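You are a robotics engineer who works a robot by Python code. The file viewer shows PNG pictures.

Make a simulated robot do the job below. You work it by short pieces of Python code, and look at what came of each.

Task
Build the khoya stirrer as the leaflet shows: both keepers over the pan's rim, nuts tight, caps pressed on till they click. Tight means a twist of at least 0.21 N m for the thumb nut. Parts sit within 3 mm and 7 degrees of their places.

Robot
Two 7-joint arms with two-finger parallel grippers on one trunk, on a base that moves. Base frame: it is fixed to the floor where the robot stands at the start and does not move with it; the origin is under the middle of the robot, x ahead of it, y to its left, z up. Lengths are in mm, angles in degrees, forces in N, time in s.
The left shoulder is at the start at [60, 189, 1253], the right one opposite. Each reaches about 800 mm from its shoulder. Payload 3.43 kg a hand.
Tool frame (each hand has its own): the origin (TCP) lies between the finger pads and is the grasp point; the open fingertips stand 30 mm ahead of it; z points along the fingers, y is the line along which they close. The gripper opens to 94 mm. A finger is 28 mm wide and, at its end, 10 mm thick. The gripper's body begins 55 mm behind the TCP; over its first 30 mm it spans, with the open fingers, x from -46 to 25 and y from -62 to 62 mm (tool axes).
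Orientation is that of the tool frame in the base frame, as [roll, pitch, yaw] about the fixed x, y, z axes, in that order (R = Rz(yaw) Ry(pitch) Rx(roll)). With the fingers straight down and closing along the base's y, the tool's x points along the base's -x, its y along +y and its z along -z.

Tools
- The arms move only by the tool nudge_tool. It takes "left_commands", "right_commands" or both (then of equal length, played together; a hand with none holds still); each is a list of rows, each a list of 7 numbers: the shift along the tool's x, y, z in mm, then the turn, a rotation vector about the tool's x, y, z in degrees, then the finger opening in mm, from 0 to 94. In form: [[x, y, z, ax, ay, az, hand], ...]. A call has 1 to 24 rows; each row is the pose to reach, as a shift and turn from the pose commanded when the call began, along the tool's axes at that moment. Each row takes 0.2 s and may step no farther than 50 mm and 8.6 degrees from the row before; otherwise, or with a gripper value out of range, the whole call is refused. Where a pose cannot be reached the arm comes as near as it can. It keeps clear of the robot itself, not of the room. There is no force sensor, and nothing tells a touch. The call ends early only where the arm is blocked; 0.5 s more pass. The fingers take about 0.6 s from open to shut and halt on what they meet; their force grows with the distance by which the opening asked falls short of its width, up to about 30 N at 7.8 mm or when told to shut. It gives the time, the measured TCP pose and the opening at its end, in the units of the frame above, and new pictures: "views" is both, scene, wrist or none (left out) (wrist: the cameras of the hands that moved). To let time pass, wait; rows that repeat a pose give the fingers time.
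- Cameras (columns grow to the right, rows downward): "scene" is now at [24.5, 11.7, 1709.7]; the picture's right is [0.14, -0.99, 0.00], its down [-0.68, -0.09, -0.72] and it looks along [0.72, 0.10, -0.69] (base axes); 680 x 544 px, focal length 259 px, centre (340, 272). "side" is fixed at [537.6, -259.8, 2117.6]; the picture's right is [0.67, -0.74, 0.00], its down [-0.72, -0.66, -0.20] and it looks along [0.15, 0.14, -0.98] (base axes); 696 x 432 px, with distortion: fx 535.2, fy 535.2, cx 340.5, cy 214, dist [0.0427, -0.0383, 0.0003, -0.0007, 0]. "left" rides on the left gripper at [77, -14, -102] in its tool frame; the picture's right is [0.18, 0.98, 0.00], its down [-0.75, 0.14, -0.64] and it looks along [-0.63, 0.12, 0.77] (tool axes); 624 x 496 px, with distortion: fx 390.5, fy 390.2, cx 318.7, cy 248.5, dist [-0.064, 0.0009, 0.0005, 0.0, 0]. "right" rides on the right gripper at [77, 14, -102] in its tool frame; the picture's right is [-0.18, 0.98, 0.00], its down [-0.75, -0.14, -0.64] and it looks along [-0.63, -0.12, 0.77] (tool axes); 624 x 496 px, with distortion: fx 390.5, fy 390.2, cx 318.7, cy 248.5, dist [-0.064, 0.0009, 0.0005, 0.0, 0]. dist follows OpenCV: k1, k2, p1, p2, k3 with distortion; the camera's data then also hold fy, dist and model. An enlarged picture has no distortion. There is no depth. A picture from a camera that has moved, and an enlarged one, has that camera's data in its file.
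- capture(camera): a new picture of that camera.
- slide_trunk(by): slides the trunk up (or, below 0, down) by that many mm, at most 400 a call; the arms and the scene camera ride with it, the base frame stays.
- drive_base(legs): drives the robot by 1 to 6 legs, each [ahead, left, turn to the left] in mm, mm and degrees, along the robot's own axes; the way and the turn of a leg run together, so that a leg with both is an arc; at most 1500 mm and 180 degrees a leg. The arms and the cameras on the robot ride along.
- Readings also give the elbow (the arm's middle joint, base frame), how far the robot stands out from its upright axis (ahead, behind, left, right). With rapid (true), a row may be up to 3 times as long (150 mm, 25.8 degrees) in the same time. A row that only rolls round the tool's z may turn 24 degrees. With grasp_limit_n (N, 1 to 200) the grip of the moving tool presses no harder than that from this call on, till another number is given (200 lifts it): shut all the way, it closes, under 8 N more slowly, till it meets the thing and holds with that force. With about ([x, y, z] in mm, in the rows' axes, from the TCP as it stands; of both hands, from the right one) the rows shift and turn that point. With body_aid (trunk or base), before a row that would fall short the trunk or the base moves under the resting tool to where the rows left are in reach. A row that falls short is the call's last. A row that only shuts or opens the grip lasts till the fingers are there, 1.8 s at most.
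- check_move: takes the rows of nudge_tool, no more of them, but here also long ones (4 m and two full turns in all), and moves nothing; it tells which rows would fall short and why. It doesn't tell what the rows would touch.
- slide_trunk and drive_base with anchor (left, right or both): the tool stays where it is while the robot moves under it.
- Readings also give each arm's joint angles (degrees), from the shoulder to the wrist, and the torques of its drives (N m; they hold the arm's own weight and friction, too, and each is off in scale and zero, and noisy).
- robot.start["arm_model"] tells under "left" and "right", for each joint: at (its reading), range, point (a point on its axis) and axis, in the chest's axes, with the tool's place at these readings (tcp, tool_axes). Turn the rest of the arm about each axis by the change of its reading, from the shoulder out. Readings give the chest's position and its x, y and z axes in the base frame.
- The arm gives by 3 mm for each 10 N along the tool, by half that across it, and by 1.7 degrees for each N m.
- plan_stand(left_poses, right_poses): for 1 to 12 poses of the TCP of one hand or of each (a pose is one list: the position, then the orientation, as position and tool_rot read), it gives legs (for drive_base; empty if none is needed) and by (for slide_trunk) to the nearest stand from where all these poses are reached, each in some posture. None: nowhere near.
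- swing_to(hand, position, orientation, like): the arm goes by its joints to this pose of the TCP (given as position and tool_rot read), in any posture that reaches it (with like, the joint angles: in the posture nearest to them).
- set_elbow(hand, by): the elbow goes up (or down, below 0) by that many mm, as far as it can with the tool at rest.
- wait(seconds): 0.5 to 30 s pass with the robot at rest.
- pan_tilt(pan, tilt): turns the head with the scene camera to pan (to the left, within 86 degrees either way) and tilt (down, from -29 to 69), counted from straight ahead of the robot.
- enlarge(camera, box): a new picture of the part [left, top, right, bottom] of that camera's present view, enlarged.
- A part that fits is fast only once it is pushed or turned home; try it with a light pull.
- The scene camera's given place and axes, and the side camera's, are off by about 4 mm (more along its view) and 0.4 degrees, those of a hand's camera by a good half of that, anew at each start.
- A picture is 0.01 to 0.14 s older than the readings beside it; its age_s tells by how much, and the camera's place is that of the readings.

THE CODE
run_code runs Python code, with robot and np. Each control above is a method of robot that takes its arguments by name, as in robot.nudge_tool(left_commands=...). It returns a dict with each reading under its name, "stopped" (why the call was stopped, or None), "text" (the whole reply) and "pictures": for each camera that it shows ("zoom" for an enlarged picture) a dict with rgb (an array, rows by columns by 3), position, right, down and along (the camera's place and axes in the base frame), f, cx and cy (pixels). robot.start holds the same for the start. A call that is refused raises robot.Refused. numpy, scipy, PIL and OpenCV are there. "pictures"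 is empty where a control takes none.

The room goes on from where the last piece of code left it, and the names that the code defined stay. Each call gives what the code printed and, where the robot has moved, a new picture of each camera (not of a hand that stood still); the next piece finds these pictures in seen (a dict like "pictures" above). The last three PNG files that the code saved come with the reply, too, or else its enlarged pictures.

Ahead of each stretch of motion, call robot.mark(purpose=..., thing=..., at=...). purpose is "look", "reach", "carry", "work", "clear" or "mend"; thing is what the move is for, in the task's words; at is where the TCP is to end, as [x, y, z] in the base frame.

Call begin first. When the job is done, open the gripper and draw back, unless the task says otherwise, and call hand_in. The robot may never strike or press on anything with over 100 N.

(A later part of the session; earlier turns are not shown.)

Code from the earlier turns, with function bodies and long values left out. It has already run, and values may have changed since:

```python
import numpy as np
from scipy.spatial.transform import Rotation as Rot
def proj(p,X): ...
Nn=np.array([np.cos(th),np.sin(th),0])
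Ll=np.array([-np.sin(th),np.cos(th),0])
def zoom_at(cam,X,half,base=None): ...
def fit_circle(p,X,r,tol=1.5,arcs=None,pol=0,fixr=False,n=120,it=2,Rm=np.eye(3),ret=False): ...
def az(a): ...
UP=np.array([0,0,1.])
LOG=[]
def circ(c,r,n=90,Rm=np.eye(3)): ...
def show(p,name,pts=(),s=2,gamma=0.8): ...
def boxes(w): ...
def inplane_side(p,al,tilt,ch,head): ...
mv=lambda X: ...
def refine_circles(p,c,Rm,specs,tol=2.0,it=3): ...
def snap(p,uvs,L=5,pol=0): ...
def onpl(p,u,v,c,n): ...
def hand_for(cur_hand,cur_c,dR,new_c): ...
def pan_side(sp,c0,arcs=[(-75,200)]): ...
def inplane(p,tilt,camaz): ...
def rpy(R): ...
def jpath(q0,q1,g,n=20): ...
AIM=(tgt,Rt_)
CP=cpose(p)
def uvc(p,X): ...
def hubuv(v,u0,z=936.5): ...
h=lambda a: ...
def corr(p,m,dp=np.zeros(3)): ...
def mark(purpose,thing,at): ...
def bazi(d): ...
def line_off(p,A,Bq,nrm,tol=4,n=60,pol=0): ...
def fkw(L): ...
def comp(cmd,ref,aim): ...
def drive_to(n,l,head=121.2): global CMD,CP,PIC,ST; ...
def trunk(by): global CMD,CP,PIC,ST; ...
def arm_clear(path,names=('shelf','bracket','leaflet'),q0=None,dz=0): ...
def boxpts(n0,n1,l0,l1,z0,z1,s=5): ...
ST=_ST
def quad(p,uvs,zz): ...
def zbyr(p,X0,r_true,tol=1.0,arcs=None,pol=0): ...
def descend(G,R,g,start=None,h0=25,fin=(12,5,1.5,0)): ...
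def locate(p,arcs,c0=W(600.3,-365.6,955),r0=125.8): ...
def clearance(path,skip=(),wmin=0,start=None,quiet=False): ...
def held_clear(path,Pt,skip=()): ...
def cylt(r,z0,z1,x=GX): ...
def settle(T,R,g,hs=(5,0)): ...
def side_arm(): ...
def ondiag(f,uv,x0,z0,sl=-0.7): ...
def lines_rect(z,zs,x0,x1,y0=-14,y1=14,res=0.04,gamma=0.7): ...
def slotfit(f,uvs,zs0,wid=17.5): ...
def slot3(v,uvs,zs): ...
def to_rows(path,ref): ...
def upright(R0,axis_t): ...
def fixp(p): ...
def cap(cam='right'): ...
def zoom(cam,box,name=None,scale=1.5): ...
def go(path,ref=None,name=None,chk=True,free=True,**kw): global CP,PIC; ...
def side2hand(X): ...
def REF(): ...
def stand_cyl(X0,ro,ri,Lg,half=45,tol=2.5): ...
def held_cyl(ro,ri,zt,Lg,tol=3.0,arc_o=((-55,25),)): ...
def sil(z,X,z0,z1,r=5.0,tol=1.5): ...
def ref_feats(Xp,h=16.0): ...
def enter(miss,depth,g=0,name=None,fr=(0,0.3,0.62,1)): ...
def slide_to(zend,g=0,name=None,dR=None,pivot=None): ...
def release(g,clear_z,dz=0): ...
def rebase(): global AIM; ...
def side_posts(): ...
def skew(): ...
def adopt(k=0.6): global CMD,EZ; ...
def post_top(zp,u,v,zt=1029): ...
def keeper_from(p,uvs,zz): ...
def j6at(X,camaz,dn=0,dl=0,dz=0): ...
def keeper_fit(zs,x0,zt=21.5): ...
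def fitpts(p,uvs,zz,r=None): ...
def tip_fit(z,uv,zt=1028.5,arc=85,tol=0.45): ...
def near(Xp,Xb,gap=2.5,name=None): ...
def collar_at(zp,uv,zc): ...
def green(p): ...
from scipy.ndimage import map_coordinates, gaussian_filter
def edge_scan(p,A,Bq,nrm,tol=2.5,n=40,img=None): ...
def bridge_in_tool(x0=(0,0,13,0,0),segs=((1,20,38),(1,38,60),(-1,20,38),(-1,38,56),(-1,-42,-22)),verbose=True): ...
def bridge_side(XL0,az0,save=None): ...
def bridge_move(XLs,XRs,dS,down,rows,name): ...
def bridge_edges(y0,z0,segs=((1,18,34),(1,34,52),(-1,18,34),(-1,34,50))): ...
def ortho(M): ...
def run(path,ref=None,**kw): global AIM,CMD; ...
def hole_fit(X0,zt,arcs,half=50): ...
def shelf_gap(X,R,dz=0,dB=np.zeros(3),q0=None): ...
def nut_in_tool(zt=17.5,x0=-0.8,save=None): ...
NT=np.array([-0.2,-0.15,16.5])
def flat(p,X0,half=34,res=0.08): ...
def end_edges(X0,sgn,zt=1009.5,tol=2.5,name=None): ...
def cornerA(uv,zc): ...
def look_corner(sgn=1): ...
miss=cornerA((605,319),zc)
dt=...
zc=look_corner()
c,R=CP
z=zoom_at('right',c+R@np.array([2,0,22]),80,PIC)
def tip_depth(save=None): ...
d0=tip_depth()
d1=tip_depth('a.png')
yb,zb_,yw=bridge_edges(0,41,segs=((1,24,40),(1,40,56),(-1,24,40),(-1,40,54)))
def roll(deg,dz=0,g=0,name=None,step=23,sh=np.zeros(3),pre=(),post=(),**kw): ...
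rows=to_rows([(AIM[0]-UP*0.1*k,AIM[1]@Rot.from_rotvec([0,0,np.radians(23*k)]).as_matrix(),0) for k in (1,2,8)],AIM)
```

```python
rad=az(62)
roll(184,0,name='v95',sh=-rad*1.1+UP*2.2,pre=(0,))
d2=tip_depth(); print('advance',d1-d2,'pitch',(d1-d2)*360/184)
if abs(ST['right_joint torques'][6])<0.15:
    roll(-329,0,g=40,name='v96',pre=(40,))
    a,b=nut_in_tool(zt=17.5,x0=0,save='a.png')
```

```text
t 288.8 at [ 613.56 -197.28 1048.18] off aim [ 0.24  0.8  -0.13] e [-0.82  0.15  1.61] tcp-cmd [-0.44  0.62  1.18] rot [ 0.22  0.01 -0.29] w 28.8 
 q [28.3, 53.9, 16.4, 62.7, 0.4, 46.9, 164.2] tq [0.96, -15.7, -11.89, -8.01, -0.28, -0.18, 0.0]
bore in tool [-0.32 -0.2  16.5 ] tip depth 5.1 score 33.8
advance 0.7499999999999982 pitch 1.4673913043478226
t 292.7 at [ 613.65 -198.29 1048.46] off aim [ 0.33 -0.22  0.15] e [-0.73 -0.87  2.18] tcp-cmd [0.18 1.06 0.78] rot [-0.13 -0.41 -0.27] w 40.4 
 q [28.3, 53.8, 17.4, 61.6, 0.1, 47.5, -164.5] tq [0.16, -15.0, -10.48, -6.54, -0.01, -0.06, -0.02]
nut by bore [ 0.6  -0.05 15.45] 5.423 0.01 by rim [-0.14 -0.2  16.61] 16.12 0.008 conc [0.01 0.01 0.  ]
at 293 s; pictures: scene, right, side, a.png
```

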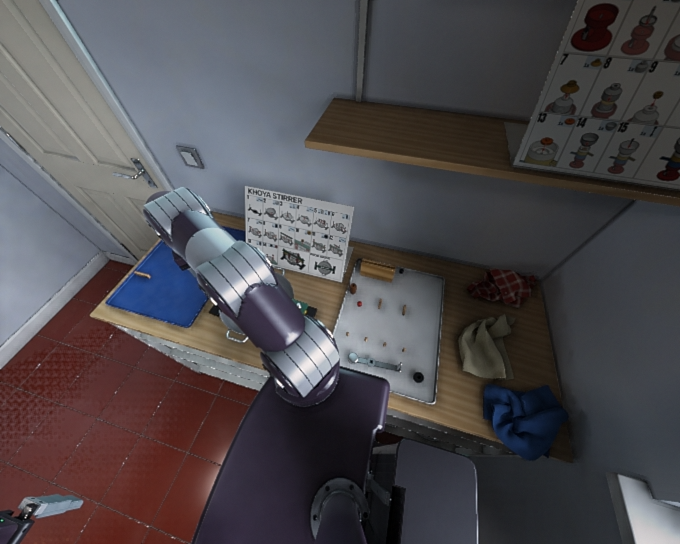

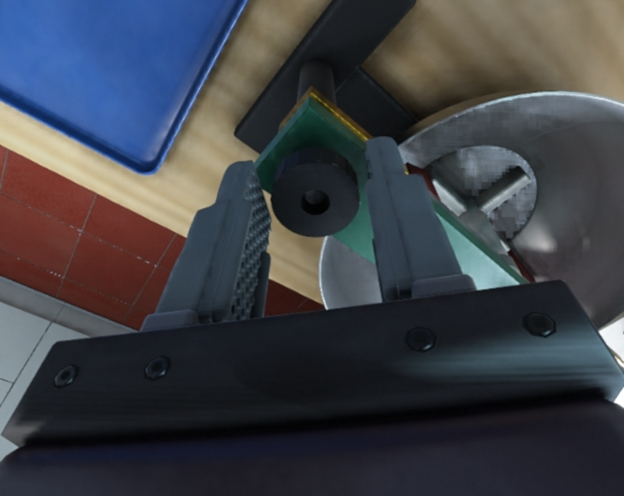

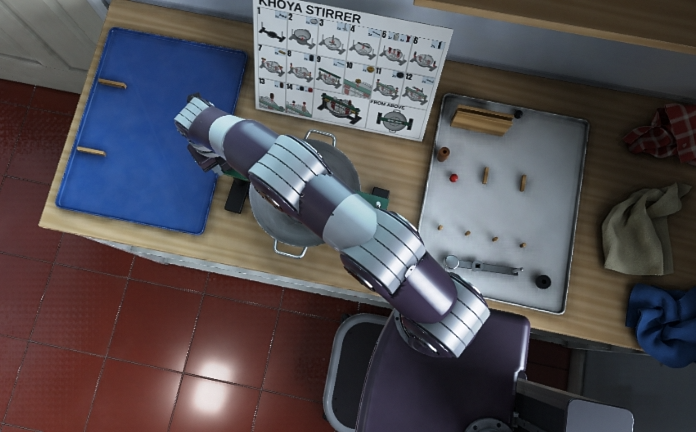

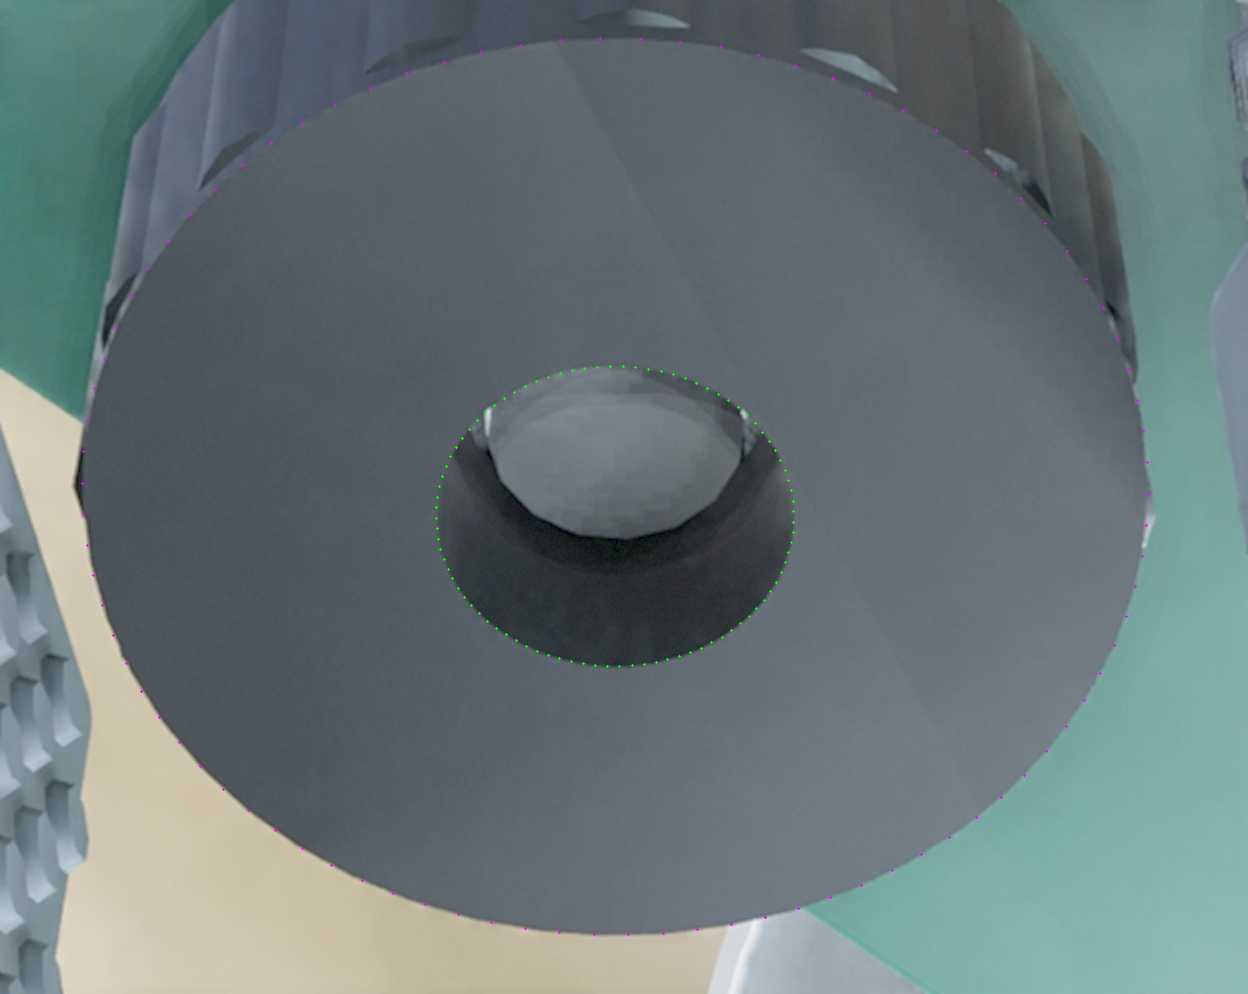

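```python
def stroke(deg=330,name=None,sh=np.zeros(3)):
    roll(deg,deg/360*1.5,g=0,name=name,pre=(0,),sh=sh); return ST['right_joint torques'][6]
t7=stroke(330,'v97'); d3=tip_depth(); print('advance',d2-d3,'t7',t7)
if abs(t7)<0.13:
    roll(-330,0,g=40,name='v98',pre=(40,))
    a,b=nut_in_tool(zt=16.5,x0=0,save='a.png')
```

```text
t 296.9 at [ 613.98 -197.3  1047.05] off aim [0.66 0.78 0.12] e [-0.4   0.13  2.12] tcp-cmd [-1.28  0.19  0.26] rot [0.3  0.   0.17] w 30.8 
 q [28.3, 55.1, 14.8, 63.5, 0.4, 46.8, 165.7] tq [0.68, -15.06, -10.1, -6.45, -0.46, -0.47, -0.06]
bore in tool [-0.3  -0.16 16.5 ] tip depth 8.35 score 96.0
advance -3.2499999999999876 t7 -0.06
t 301.0 at [ 615.5  -199.18 1046.72] off aim [ 2.18 -1.11 -0.22] e [ 1.12 -1.76  1.45] tcp-cmd [-0.03  0.14  1.26] rot [-0.21 -0.14 -0.18] w 40.4 
 q [28.4, 54.3, 16.4, 62.4, -0.1, 47.0, -164.5] tq [0.33, -14.56, -10.49, -6.33, -0.09, 0.03, -0.07]
nut by bore [-0.16 -1.15 14.53] 5.42 0.01 by rim [-1.11 -1.35 15.99] 16.07 0.01 conc [-0.    0.02  0.  ]
at 301 s; pictures: scene, side, a.png
```

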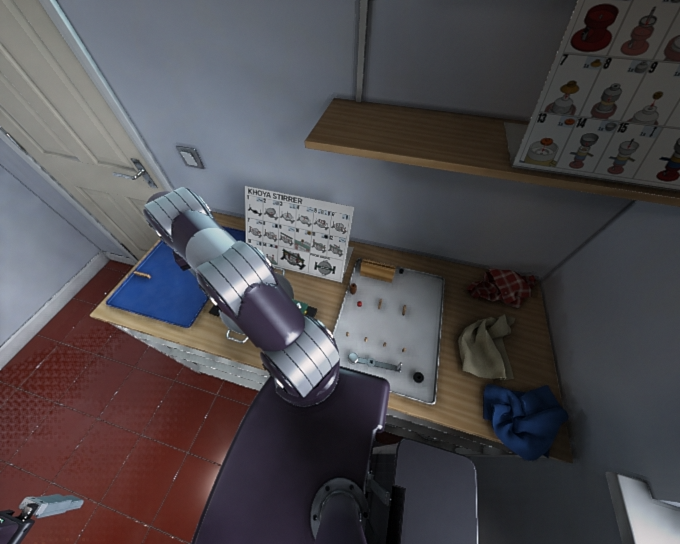

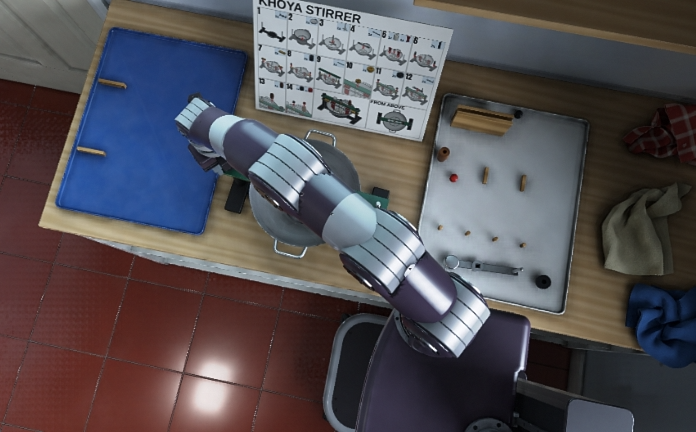

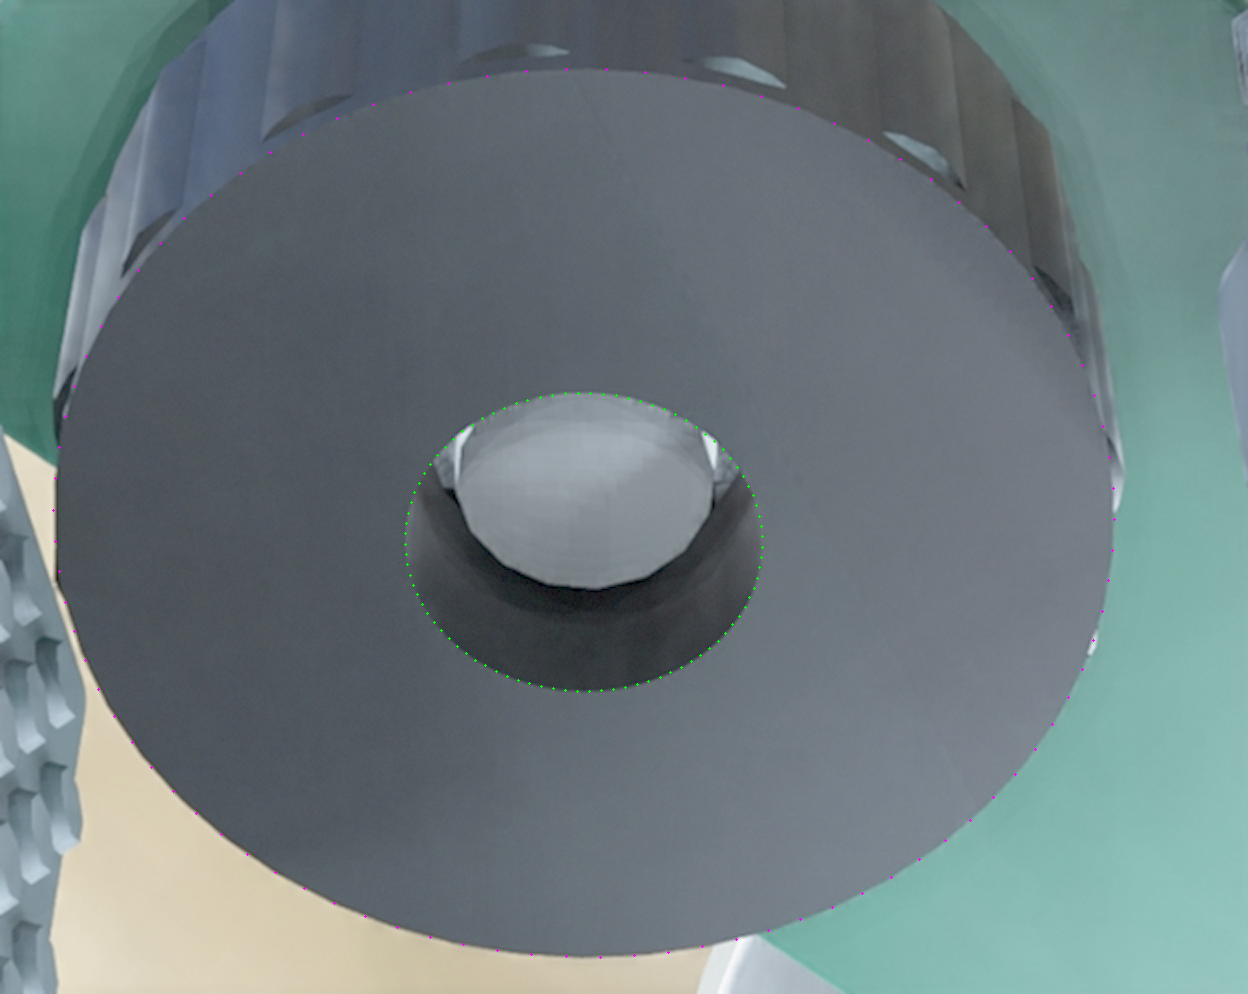

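```python
def tip_depth(exp,save=None,X0=None,span=1.0):
    c,R=CP; ca=bazi(R[:,0]); X0=c+R@(NT if X0 is None else X0); q=zoom_at('right',X0,24,PIC)
    Xi,ri,e=fit_circle(q,X0,5.38,1.5,arcs=[(ca+60,ca+300)],it=3,fixr=True)
    g=gaussian_filter(q['rgb'].astype(float).sum(2),1.2); a=np.radians(ca+180+np.linspace(-38,38,25)); D=np.outer(np.cos(a),Nn)+np.outer(np.sin(a),Ll); ds=np.arange(exp-span,exp+span,0.03); sc=[]
    for d in ds:
        u1=proj(q,Xi-UP*d+D*3.8); u2=proj(q,Xi-UP*d+D*4.1); sc.append(np.median(map_coordinates(g,u1.T[::-1],order=1)-map_coordinates(g,u2.T[::-1],order=1)))
    d=ds[int(np.argmax(sc))]; print('bore in tool',(R.T@(Xi-c)).round(2),'tip depth',round(d,2),'score',round(max(sc),1))
    if save: show(q,save,[circ(Xi,5.38),circ(Xi-UP*d,3.95)],2,0.5)
    return d
d3=tip_depth(3.7,X0=b)
sh=CP[1]@np.r_[b[:2]*0.6,0]; sh[2]=0
t7=stroke(330,'v99',sh=sh); print('t7',t7)
if abs(t7)<0.13:
    roll(-330,0,g=40,name='v100',pre=(40,))
    a,b=nut_in_tool(zt=16.5,x0=0); d4=tip_depth(d3-1.37,'a.png',X0=b)
```

```text
bore in tool [-1.17 -1.36 15.99] tip depth 3.66 score 189.2
t 304.8 at [ 614.13 -197.02 1045.61] off aim [1.86 0.98 0.05] e [0.8  0.33 1.99] tcp-cmd [-0.79  0.92  1.53] rot [0.24 0.29 0.23] w 31.1 
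 q [28.3, 53.5, 17.9, 62.0, 0.4, 46.3, 165.8] tq [0.88, -14.1, -9.82, -5.5, -0.53, 0.27, -0.03]
t7 -0.03
t 308.8 at [ 614.14 -198.74 1045.96] off aim [ 1.86 -0.75  0.4 ] e [ 0.8  -1.39  2.69] tcp-cmd [-0.82 -1.63  2.03] rot [-0.11 -0.09 -0.47] w 40.3 
 q [28.2, 54.9, 14.9, 63.9, 0.0, 46.2, -164.6] tq [-0.14, -14.61, -10.28, -6.17, -0.12, 0.0, -0.02]
nut by bore [ 1.5   0.06 14.5 ] 5.422 0.008 by rim [ 0.5  -0.15 16.07] 16.06 0.011 conc [-0.01  0.04  0.  ]
bore in tool [ 0.43 -0.15 16.07] tip depth 2.25 score 224.3
at 309 s; pictures: scene, side, a.png
```

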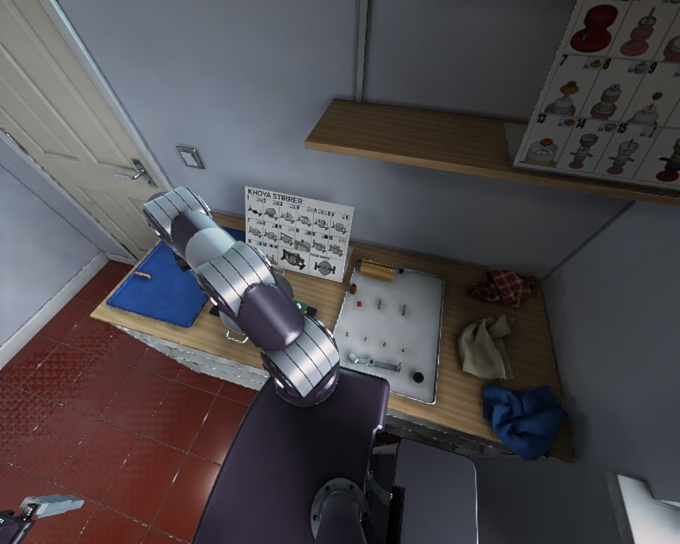

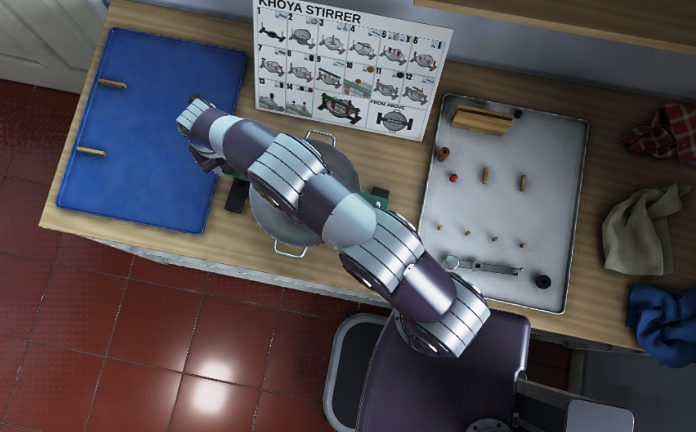

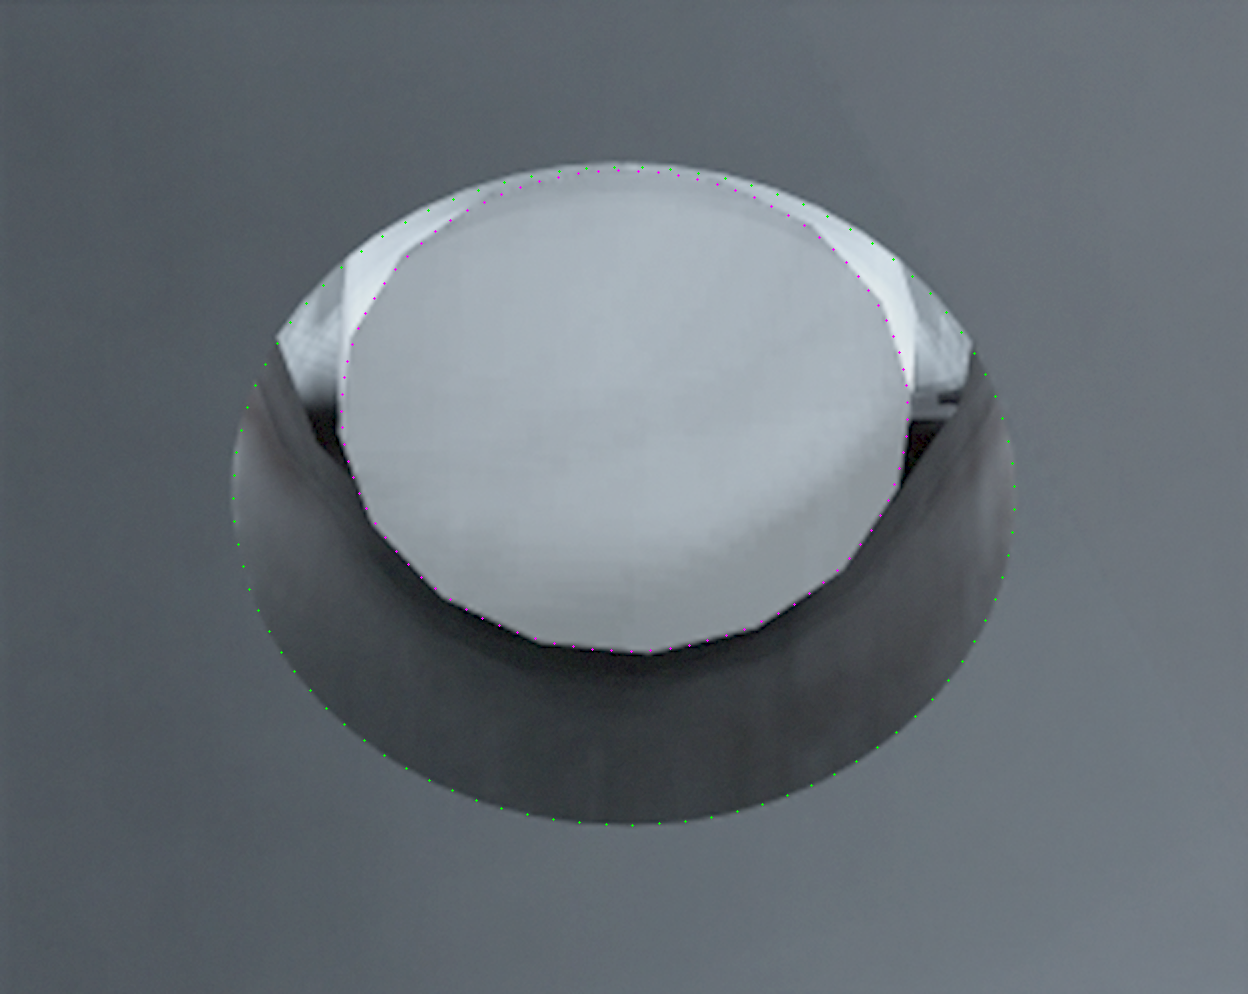

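```python
sh=CP[1]@np.r_[b[:2]*0.5,0]; sh[2]=0
roll(140,0.58,g=0,name='v101',pre=(0,),sh=sh,grasp_limit_n=13); t7=ST['right_joint torques'][6]
d5=tip_depth(d4-0.58,X0=np.array([0,-0.15,16.1]),span=0.7)
yb,zb_,yw=bridge_edges(0,36,segs=((1,24,40),(1,40,56),(-1,24,40),(-1,40,54)))
a,b=nut_in_tool(zt=16.2,x0=0,save='a.png'); print('nut top above bridge',zb_-b[2])
```

```text
t 311.4 at [ 612.04 -199.31 1045.25] off aim [-0.35 -1.54  0.27] e [-1.41 -2.19  2.42] tcp-cmd [-1.53 -0.92  1.21] rot [-0.06 -0.09  0.02] w 29.6 
 q [28.3, 54.6, 15.9, 63.5, 0.1, 46.0, -24.2] tq [0.21, -14.95, -11.23, -7.8, -0.22, -0.47, -0.04]
bore in tool [ 0.4  -0.11 16.1 ] tip depth 1.72 score 254.9
edges y,z,yaw [ 0.8  34.59  2.25] 66 0.018
nut by bore [ 0.02 -0.13 18.7 ] 5.219 0.082 by rim [ 0.31 -0.07 18.24] 15.73 0.124 conc [-0.3  -0.37  0.  ]
nut top above bridge 16.355120018378546
at 311 s; pictures: scene, right, side, a.png
```

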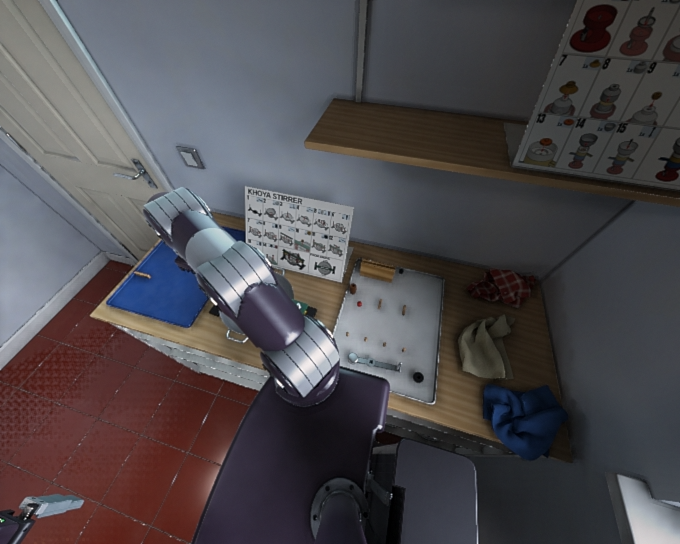

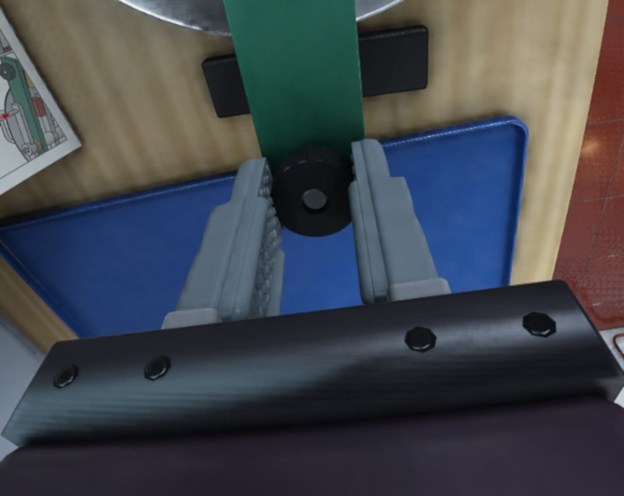

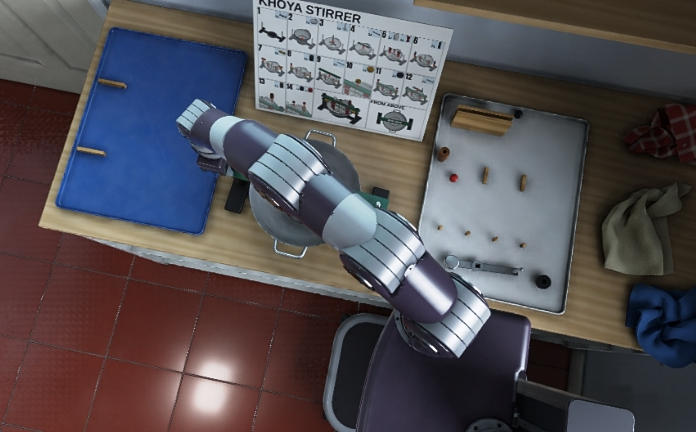

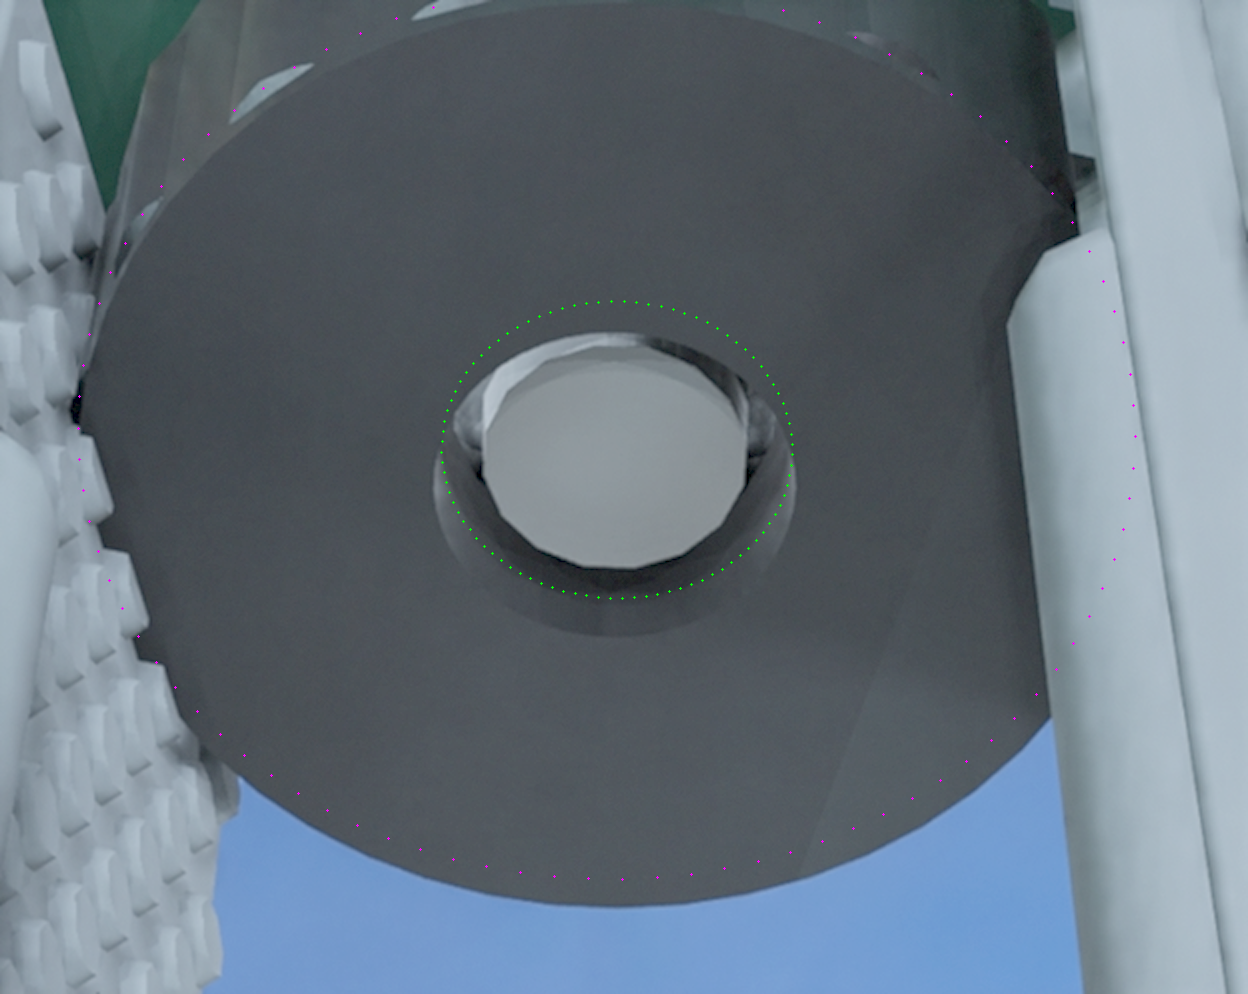

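```python
for k in range(2):
    roll(95,0.4,g=0,name=f'v102_{k}'); t7=ST['right_joint torques'][6]
    d5=tip_depth(d5-0.3,X0=np.array([0.3,-0.15,16.1]),span=0.5,save='a.png')
    if abs(t7+0.04)>0.1: break
```

```text
t 312.8 at [ 612.86 -198.4  1044.26] off aim [ 0.47 -0.64 -0.32] e [-0.59 -1.29  1.25] tcp-cmd [-1.19 -0.54  1.71] rot [0.11 0.18 0.05] w 29.9 
 q [28.2, 54.8, 16.1, 62.7, 0.0, 46.5, 70.9] tq [0.09, -15.42, -11.08, -7.75, -0.02, -0.45, 0.0]
bore in tool [ 0.5  -0.16 16.1 ] tip depth 1.25 score 626.5
t 314.4 at [ 612.75 -199.39 1044.01] off aim [ 0.36 -1.63 -0.17] e [-0.71 -2.28  1.54] tcp-cmd [-0.45 -0.29  1.61] rot [ 0.16 -0.3   0.14] w 29.4 
 q [28.2, 54.9, 16.3, 62.2, 0.1, 46.8, 165.9] tq [-0.43, -15.4, -11.04, -7.4, 0.14, -0.37, -0.06]
bore in tool [ 0.36 -0.13 16.1 ] tip depth 0.87 score 501.4
at 314 s; pictures: scene, right, side, a.png
```

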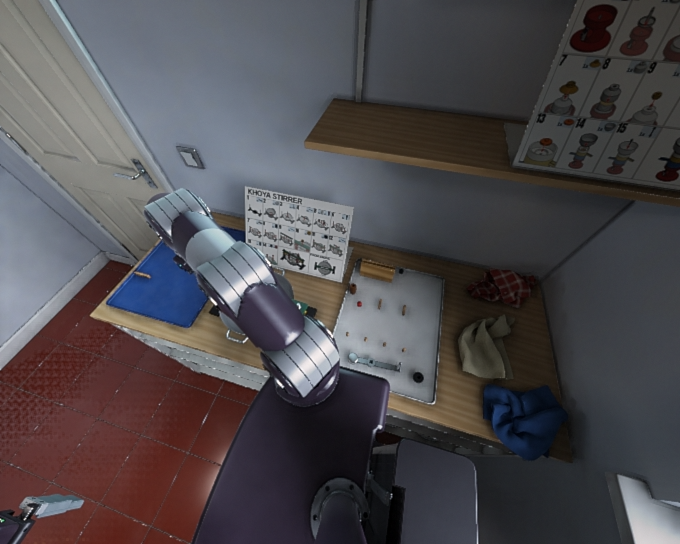

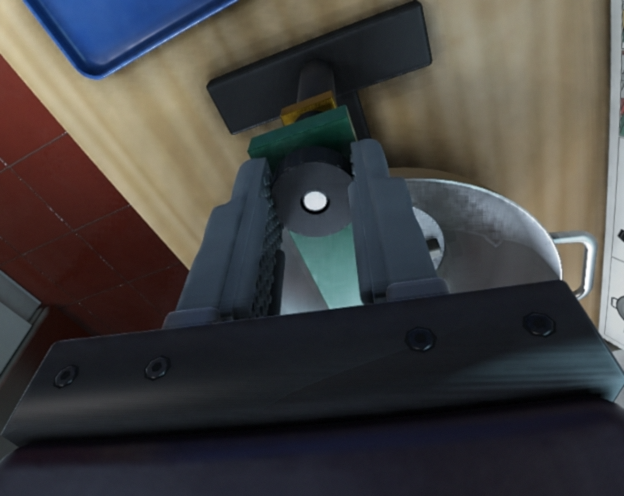

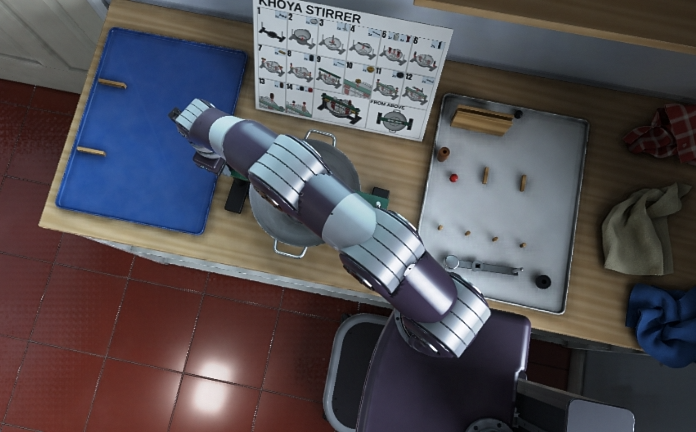

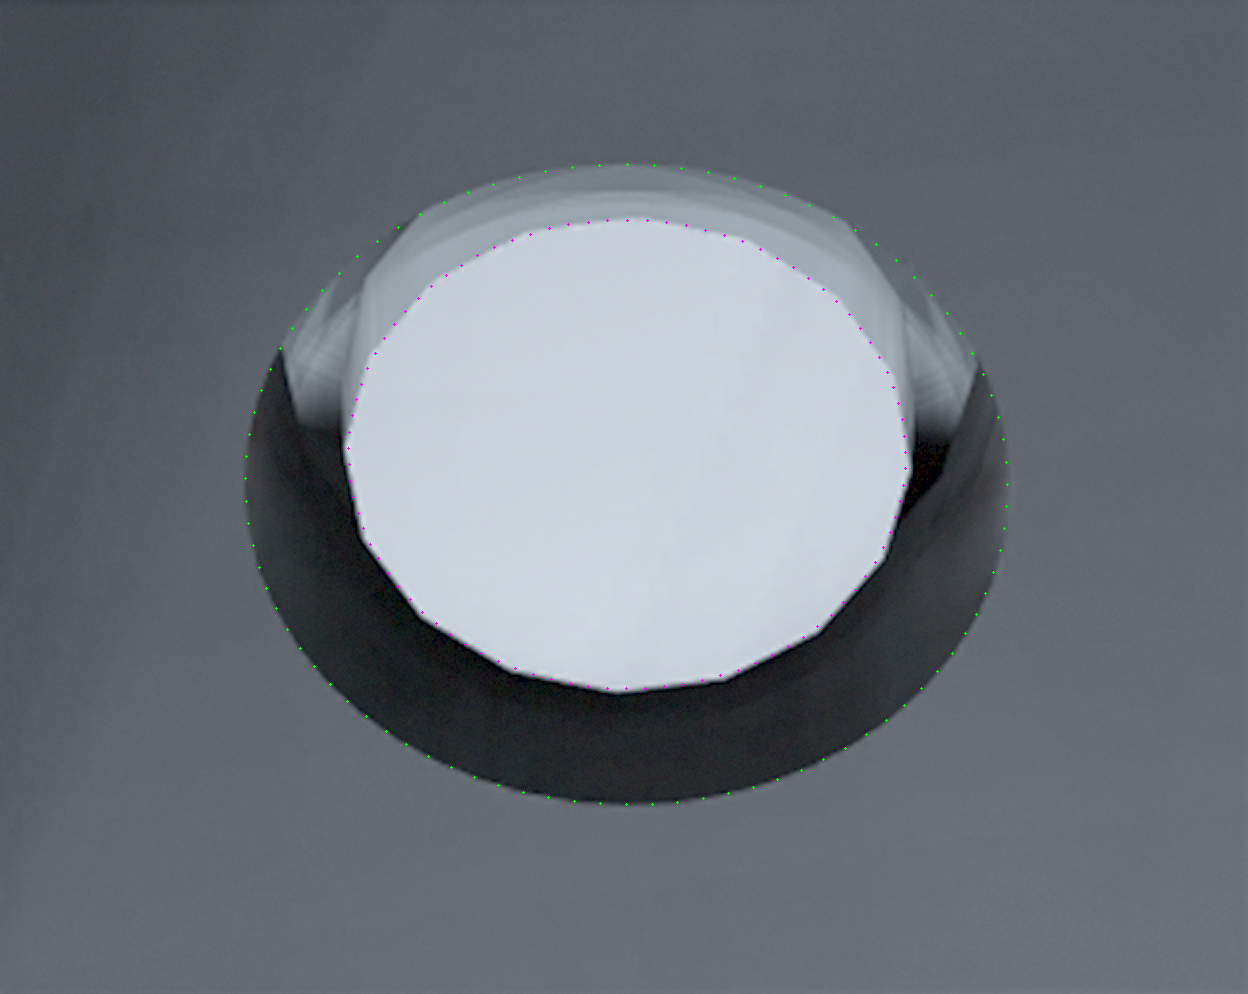

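```python
roll(-330,0,g=40,name='v103',pre=(40,))
d5=tip_depth(d5,X0=np.array([0,-0.15,16.1]),span=0.5)
c,R=CP; q=zoom_at('right',c+R@NT,52,PIC); Xo,ro,e=fit_circle(q,c+R@np.array([0,0,16.1]),16,2.0,arcs=[(bazi(R[:,0])+100,bazi(R[:,0])+260)],fixr=True,it=3); off=R.T@(Xo-c); print('nut off',off,e)
sh=R@np.r_[off[:2]*0.55,0]; sh[2]=0
for k in range(3):
    roll(110,0.45,g=0,name=f'v104_{k}',pre=(0,) if k==0 else (),sh=sh if k==0 else np.zeros(3)); t7=ST['right_joint torques'][6]
    d5=tip_depth(d5-0.3,X0=np.array([0,-0.15,16.1]),span=0.5,save='a.png')
    if abs(t7+0.04)>0.1: break
```

```text
t 318.3 at [ 614.67 -197.59 1044.15] off aim [ 2.28  0.18 -0.03] e [ 1.22 -0.47  1.82] tcp-cmd [-0.55  0.71  1.51] rot [-0.2   0.08 -0.27] w 40.6 
 q [28.1, 54.0, 17.8, 61.8, -0.2, 46.3, -164.1] tq [0.07, -15.4, -10.18, -5.82, 0.04, -0.07, -0.03]
bore in tool [ 0.67 -0.44 16.1 ] tip depth 0.85 score 2.6
nut off [-0.89  0.65 16.1 ] 0.010410945214427869
t 320.6 at [ 613.14 -198.24 1043.68] off aim [ 0.84  0.12 -0.05] e [-0.23 -0.53  1.78] tcp-cmd [-0.32 -0.19  1.36] rot [-0.18  0.01  0.06] w 30.6 
 q [28.3, 53.7, 18.2, 61.8, 0.1, 46.3, -54.3] tq [0.11, -14.88, -10.43, -6.45, -0.11, -0.03, -0.05]
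bore in tool [ 0.55 -0.08 16.1 ] tip depth 0.41 score 359.8
t 322.2 at [ 614.38 -198.4  1043.67] off aim [ 2.07 -0.04  0.39] e [ 1.01 -0.69  2.66] tcp-cmd [0.25 0.17 2.71] rot [-0.2   0.04 -0.27] w 31.3 
 q [28.3, 53.5, 18.5, 61.6, 0.0, 46.2, 55.6] tq [-0.2, -14.61, -9.62, -5.34, 0.35, 0.19, 0.13]
bore in tool [ 1.56 -0.11 16.1 ] tip depth 0.27 score 597.1
at 322 s; pictures: scene, right, side, a.png
```

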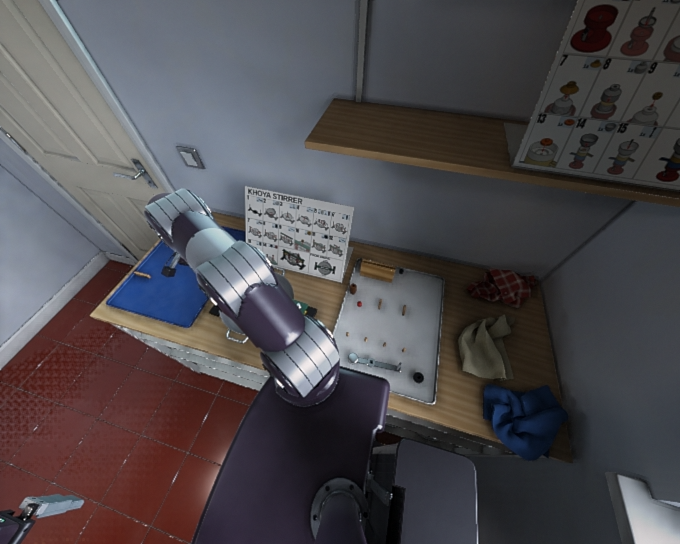

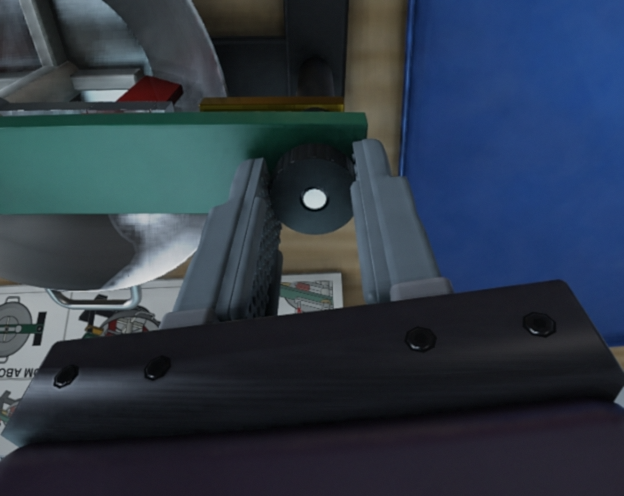

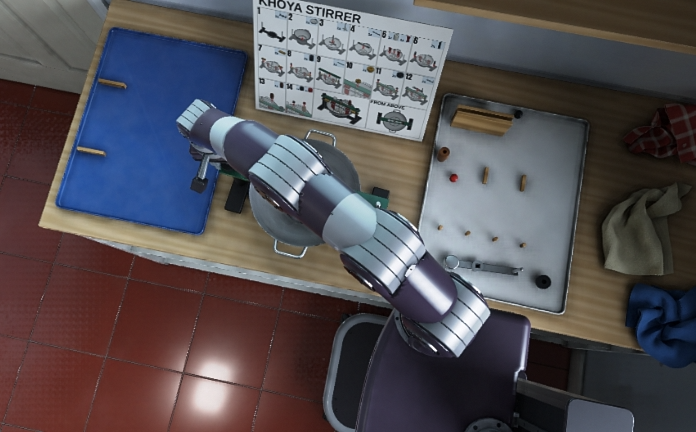

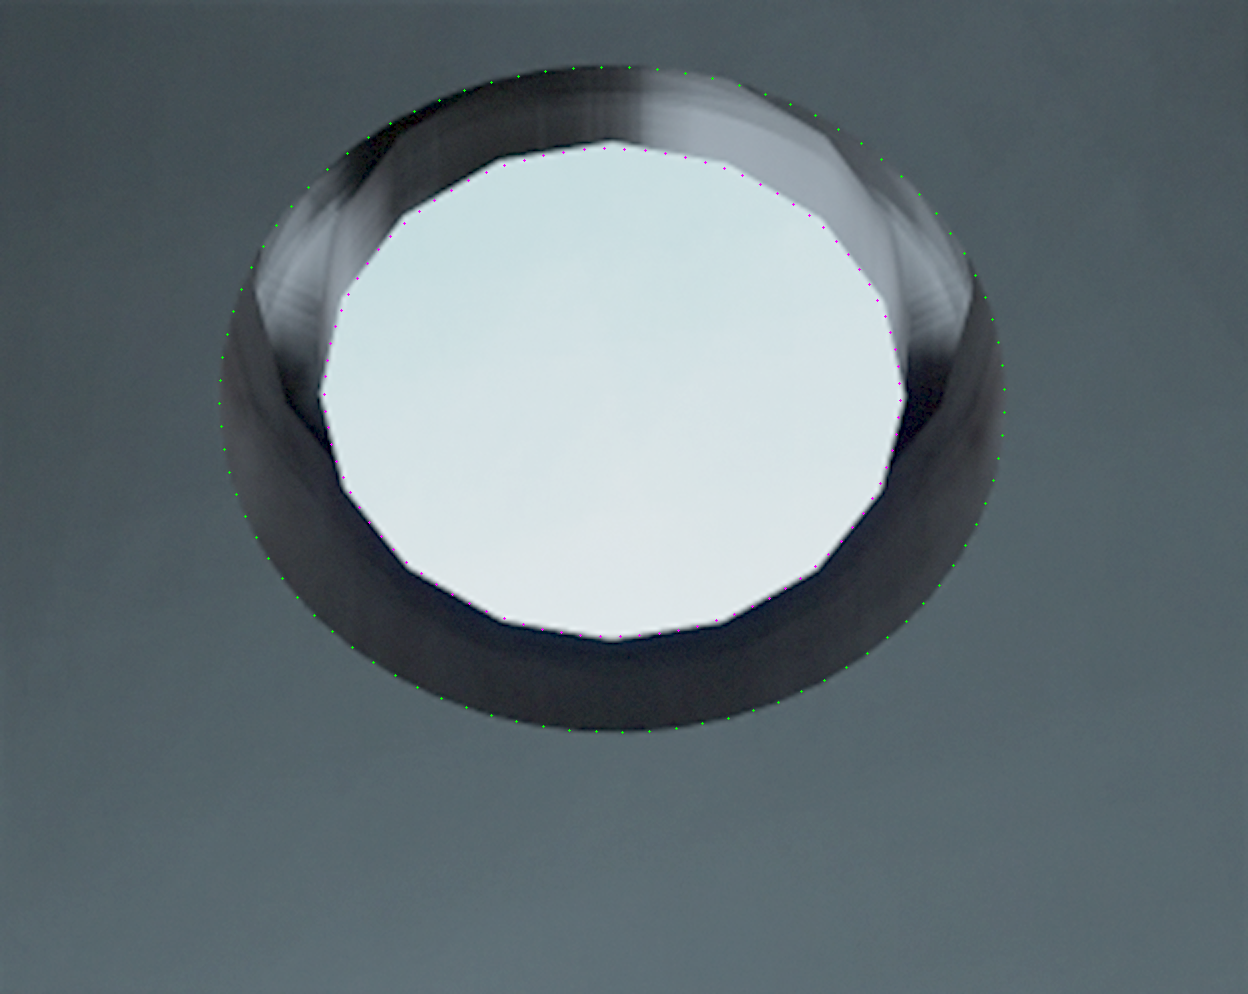

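```python
def rib_phase(X0=None,save=None):
    """azimuth of the nut's 16 ribs (mod 22.5) from the near flank's lower outline"""
    c,R=CP; ca=bazi(R[:,0]); Xc_=c+R@(np.array([0.5,-0.1,16.1]) if X0 is None else X0); q=zoom_at('right',Xc_+az(ca)*13-UP*5,42,PIC)
    if save: show(q,save,[np.array([Xc_+az(a_)*16 for a_ in np.arange(0,360,5.0)]),np.array([Xc_+az(a_)*15.5 for a_ in np.arange(0,360,22.5)])],2,0.45)
    return q
q1=rib_phase(np.array([1.56,-0.11,16.1]),'a.png')
print([L_['right_joint torques'][6] for L_ in LOG[-22:]])
roll(20,0,g=0,name='v105',pre=(0,),step=10,grasp_limit_n=24)
d6=tip_depth(0.2,X0=np.array([1.2,-0.15,16.1]),span=0.5)
q2=rib_phase(np.array([1.56,-0.11,16.1]),'b.png')
```

```text
[-0.05, -0.03, -0.02, -0.02, -0.03, -0.02, -0.07, -0.06, -0.03, -0.07, 0.0, -0.02, -0.06, -0.07, -0.03, -0.02, -0.04, 0.0, -0.06, -0.03, -0.05, 0.13]
t 323.3 at [ 613.57 -197.22 1043.55] off aim [1.27 1.14 0.27] e [0.2  0.49 2.43] tcp-cmd [-0.82 -0.82  0.91] rot [ 0.1   0.19 -0.25] w 30.3 
 q [28.2, 53.7, 18.4, 61.4, 0.1, 46.6, 75.6] tq [0.38, -14.37, -10.06, -6.04, 0.11, 0.07, 0.09]
bore in tool [ 2.09 -0.55 16.1 ] tip depth -0.09 score -0.8
at 323 s; pictures: scene, right, side, a.png, b.png
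```

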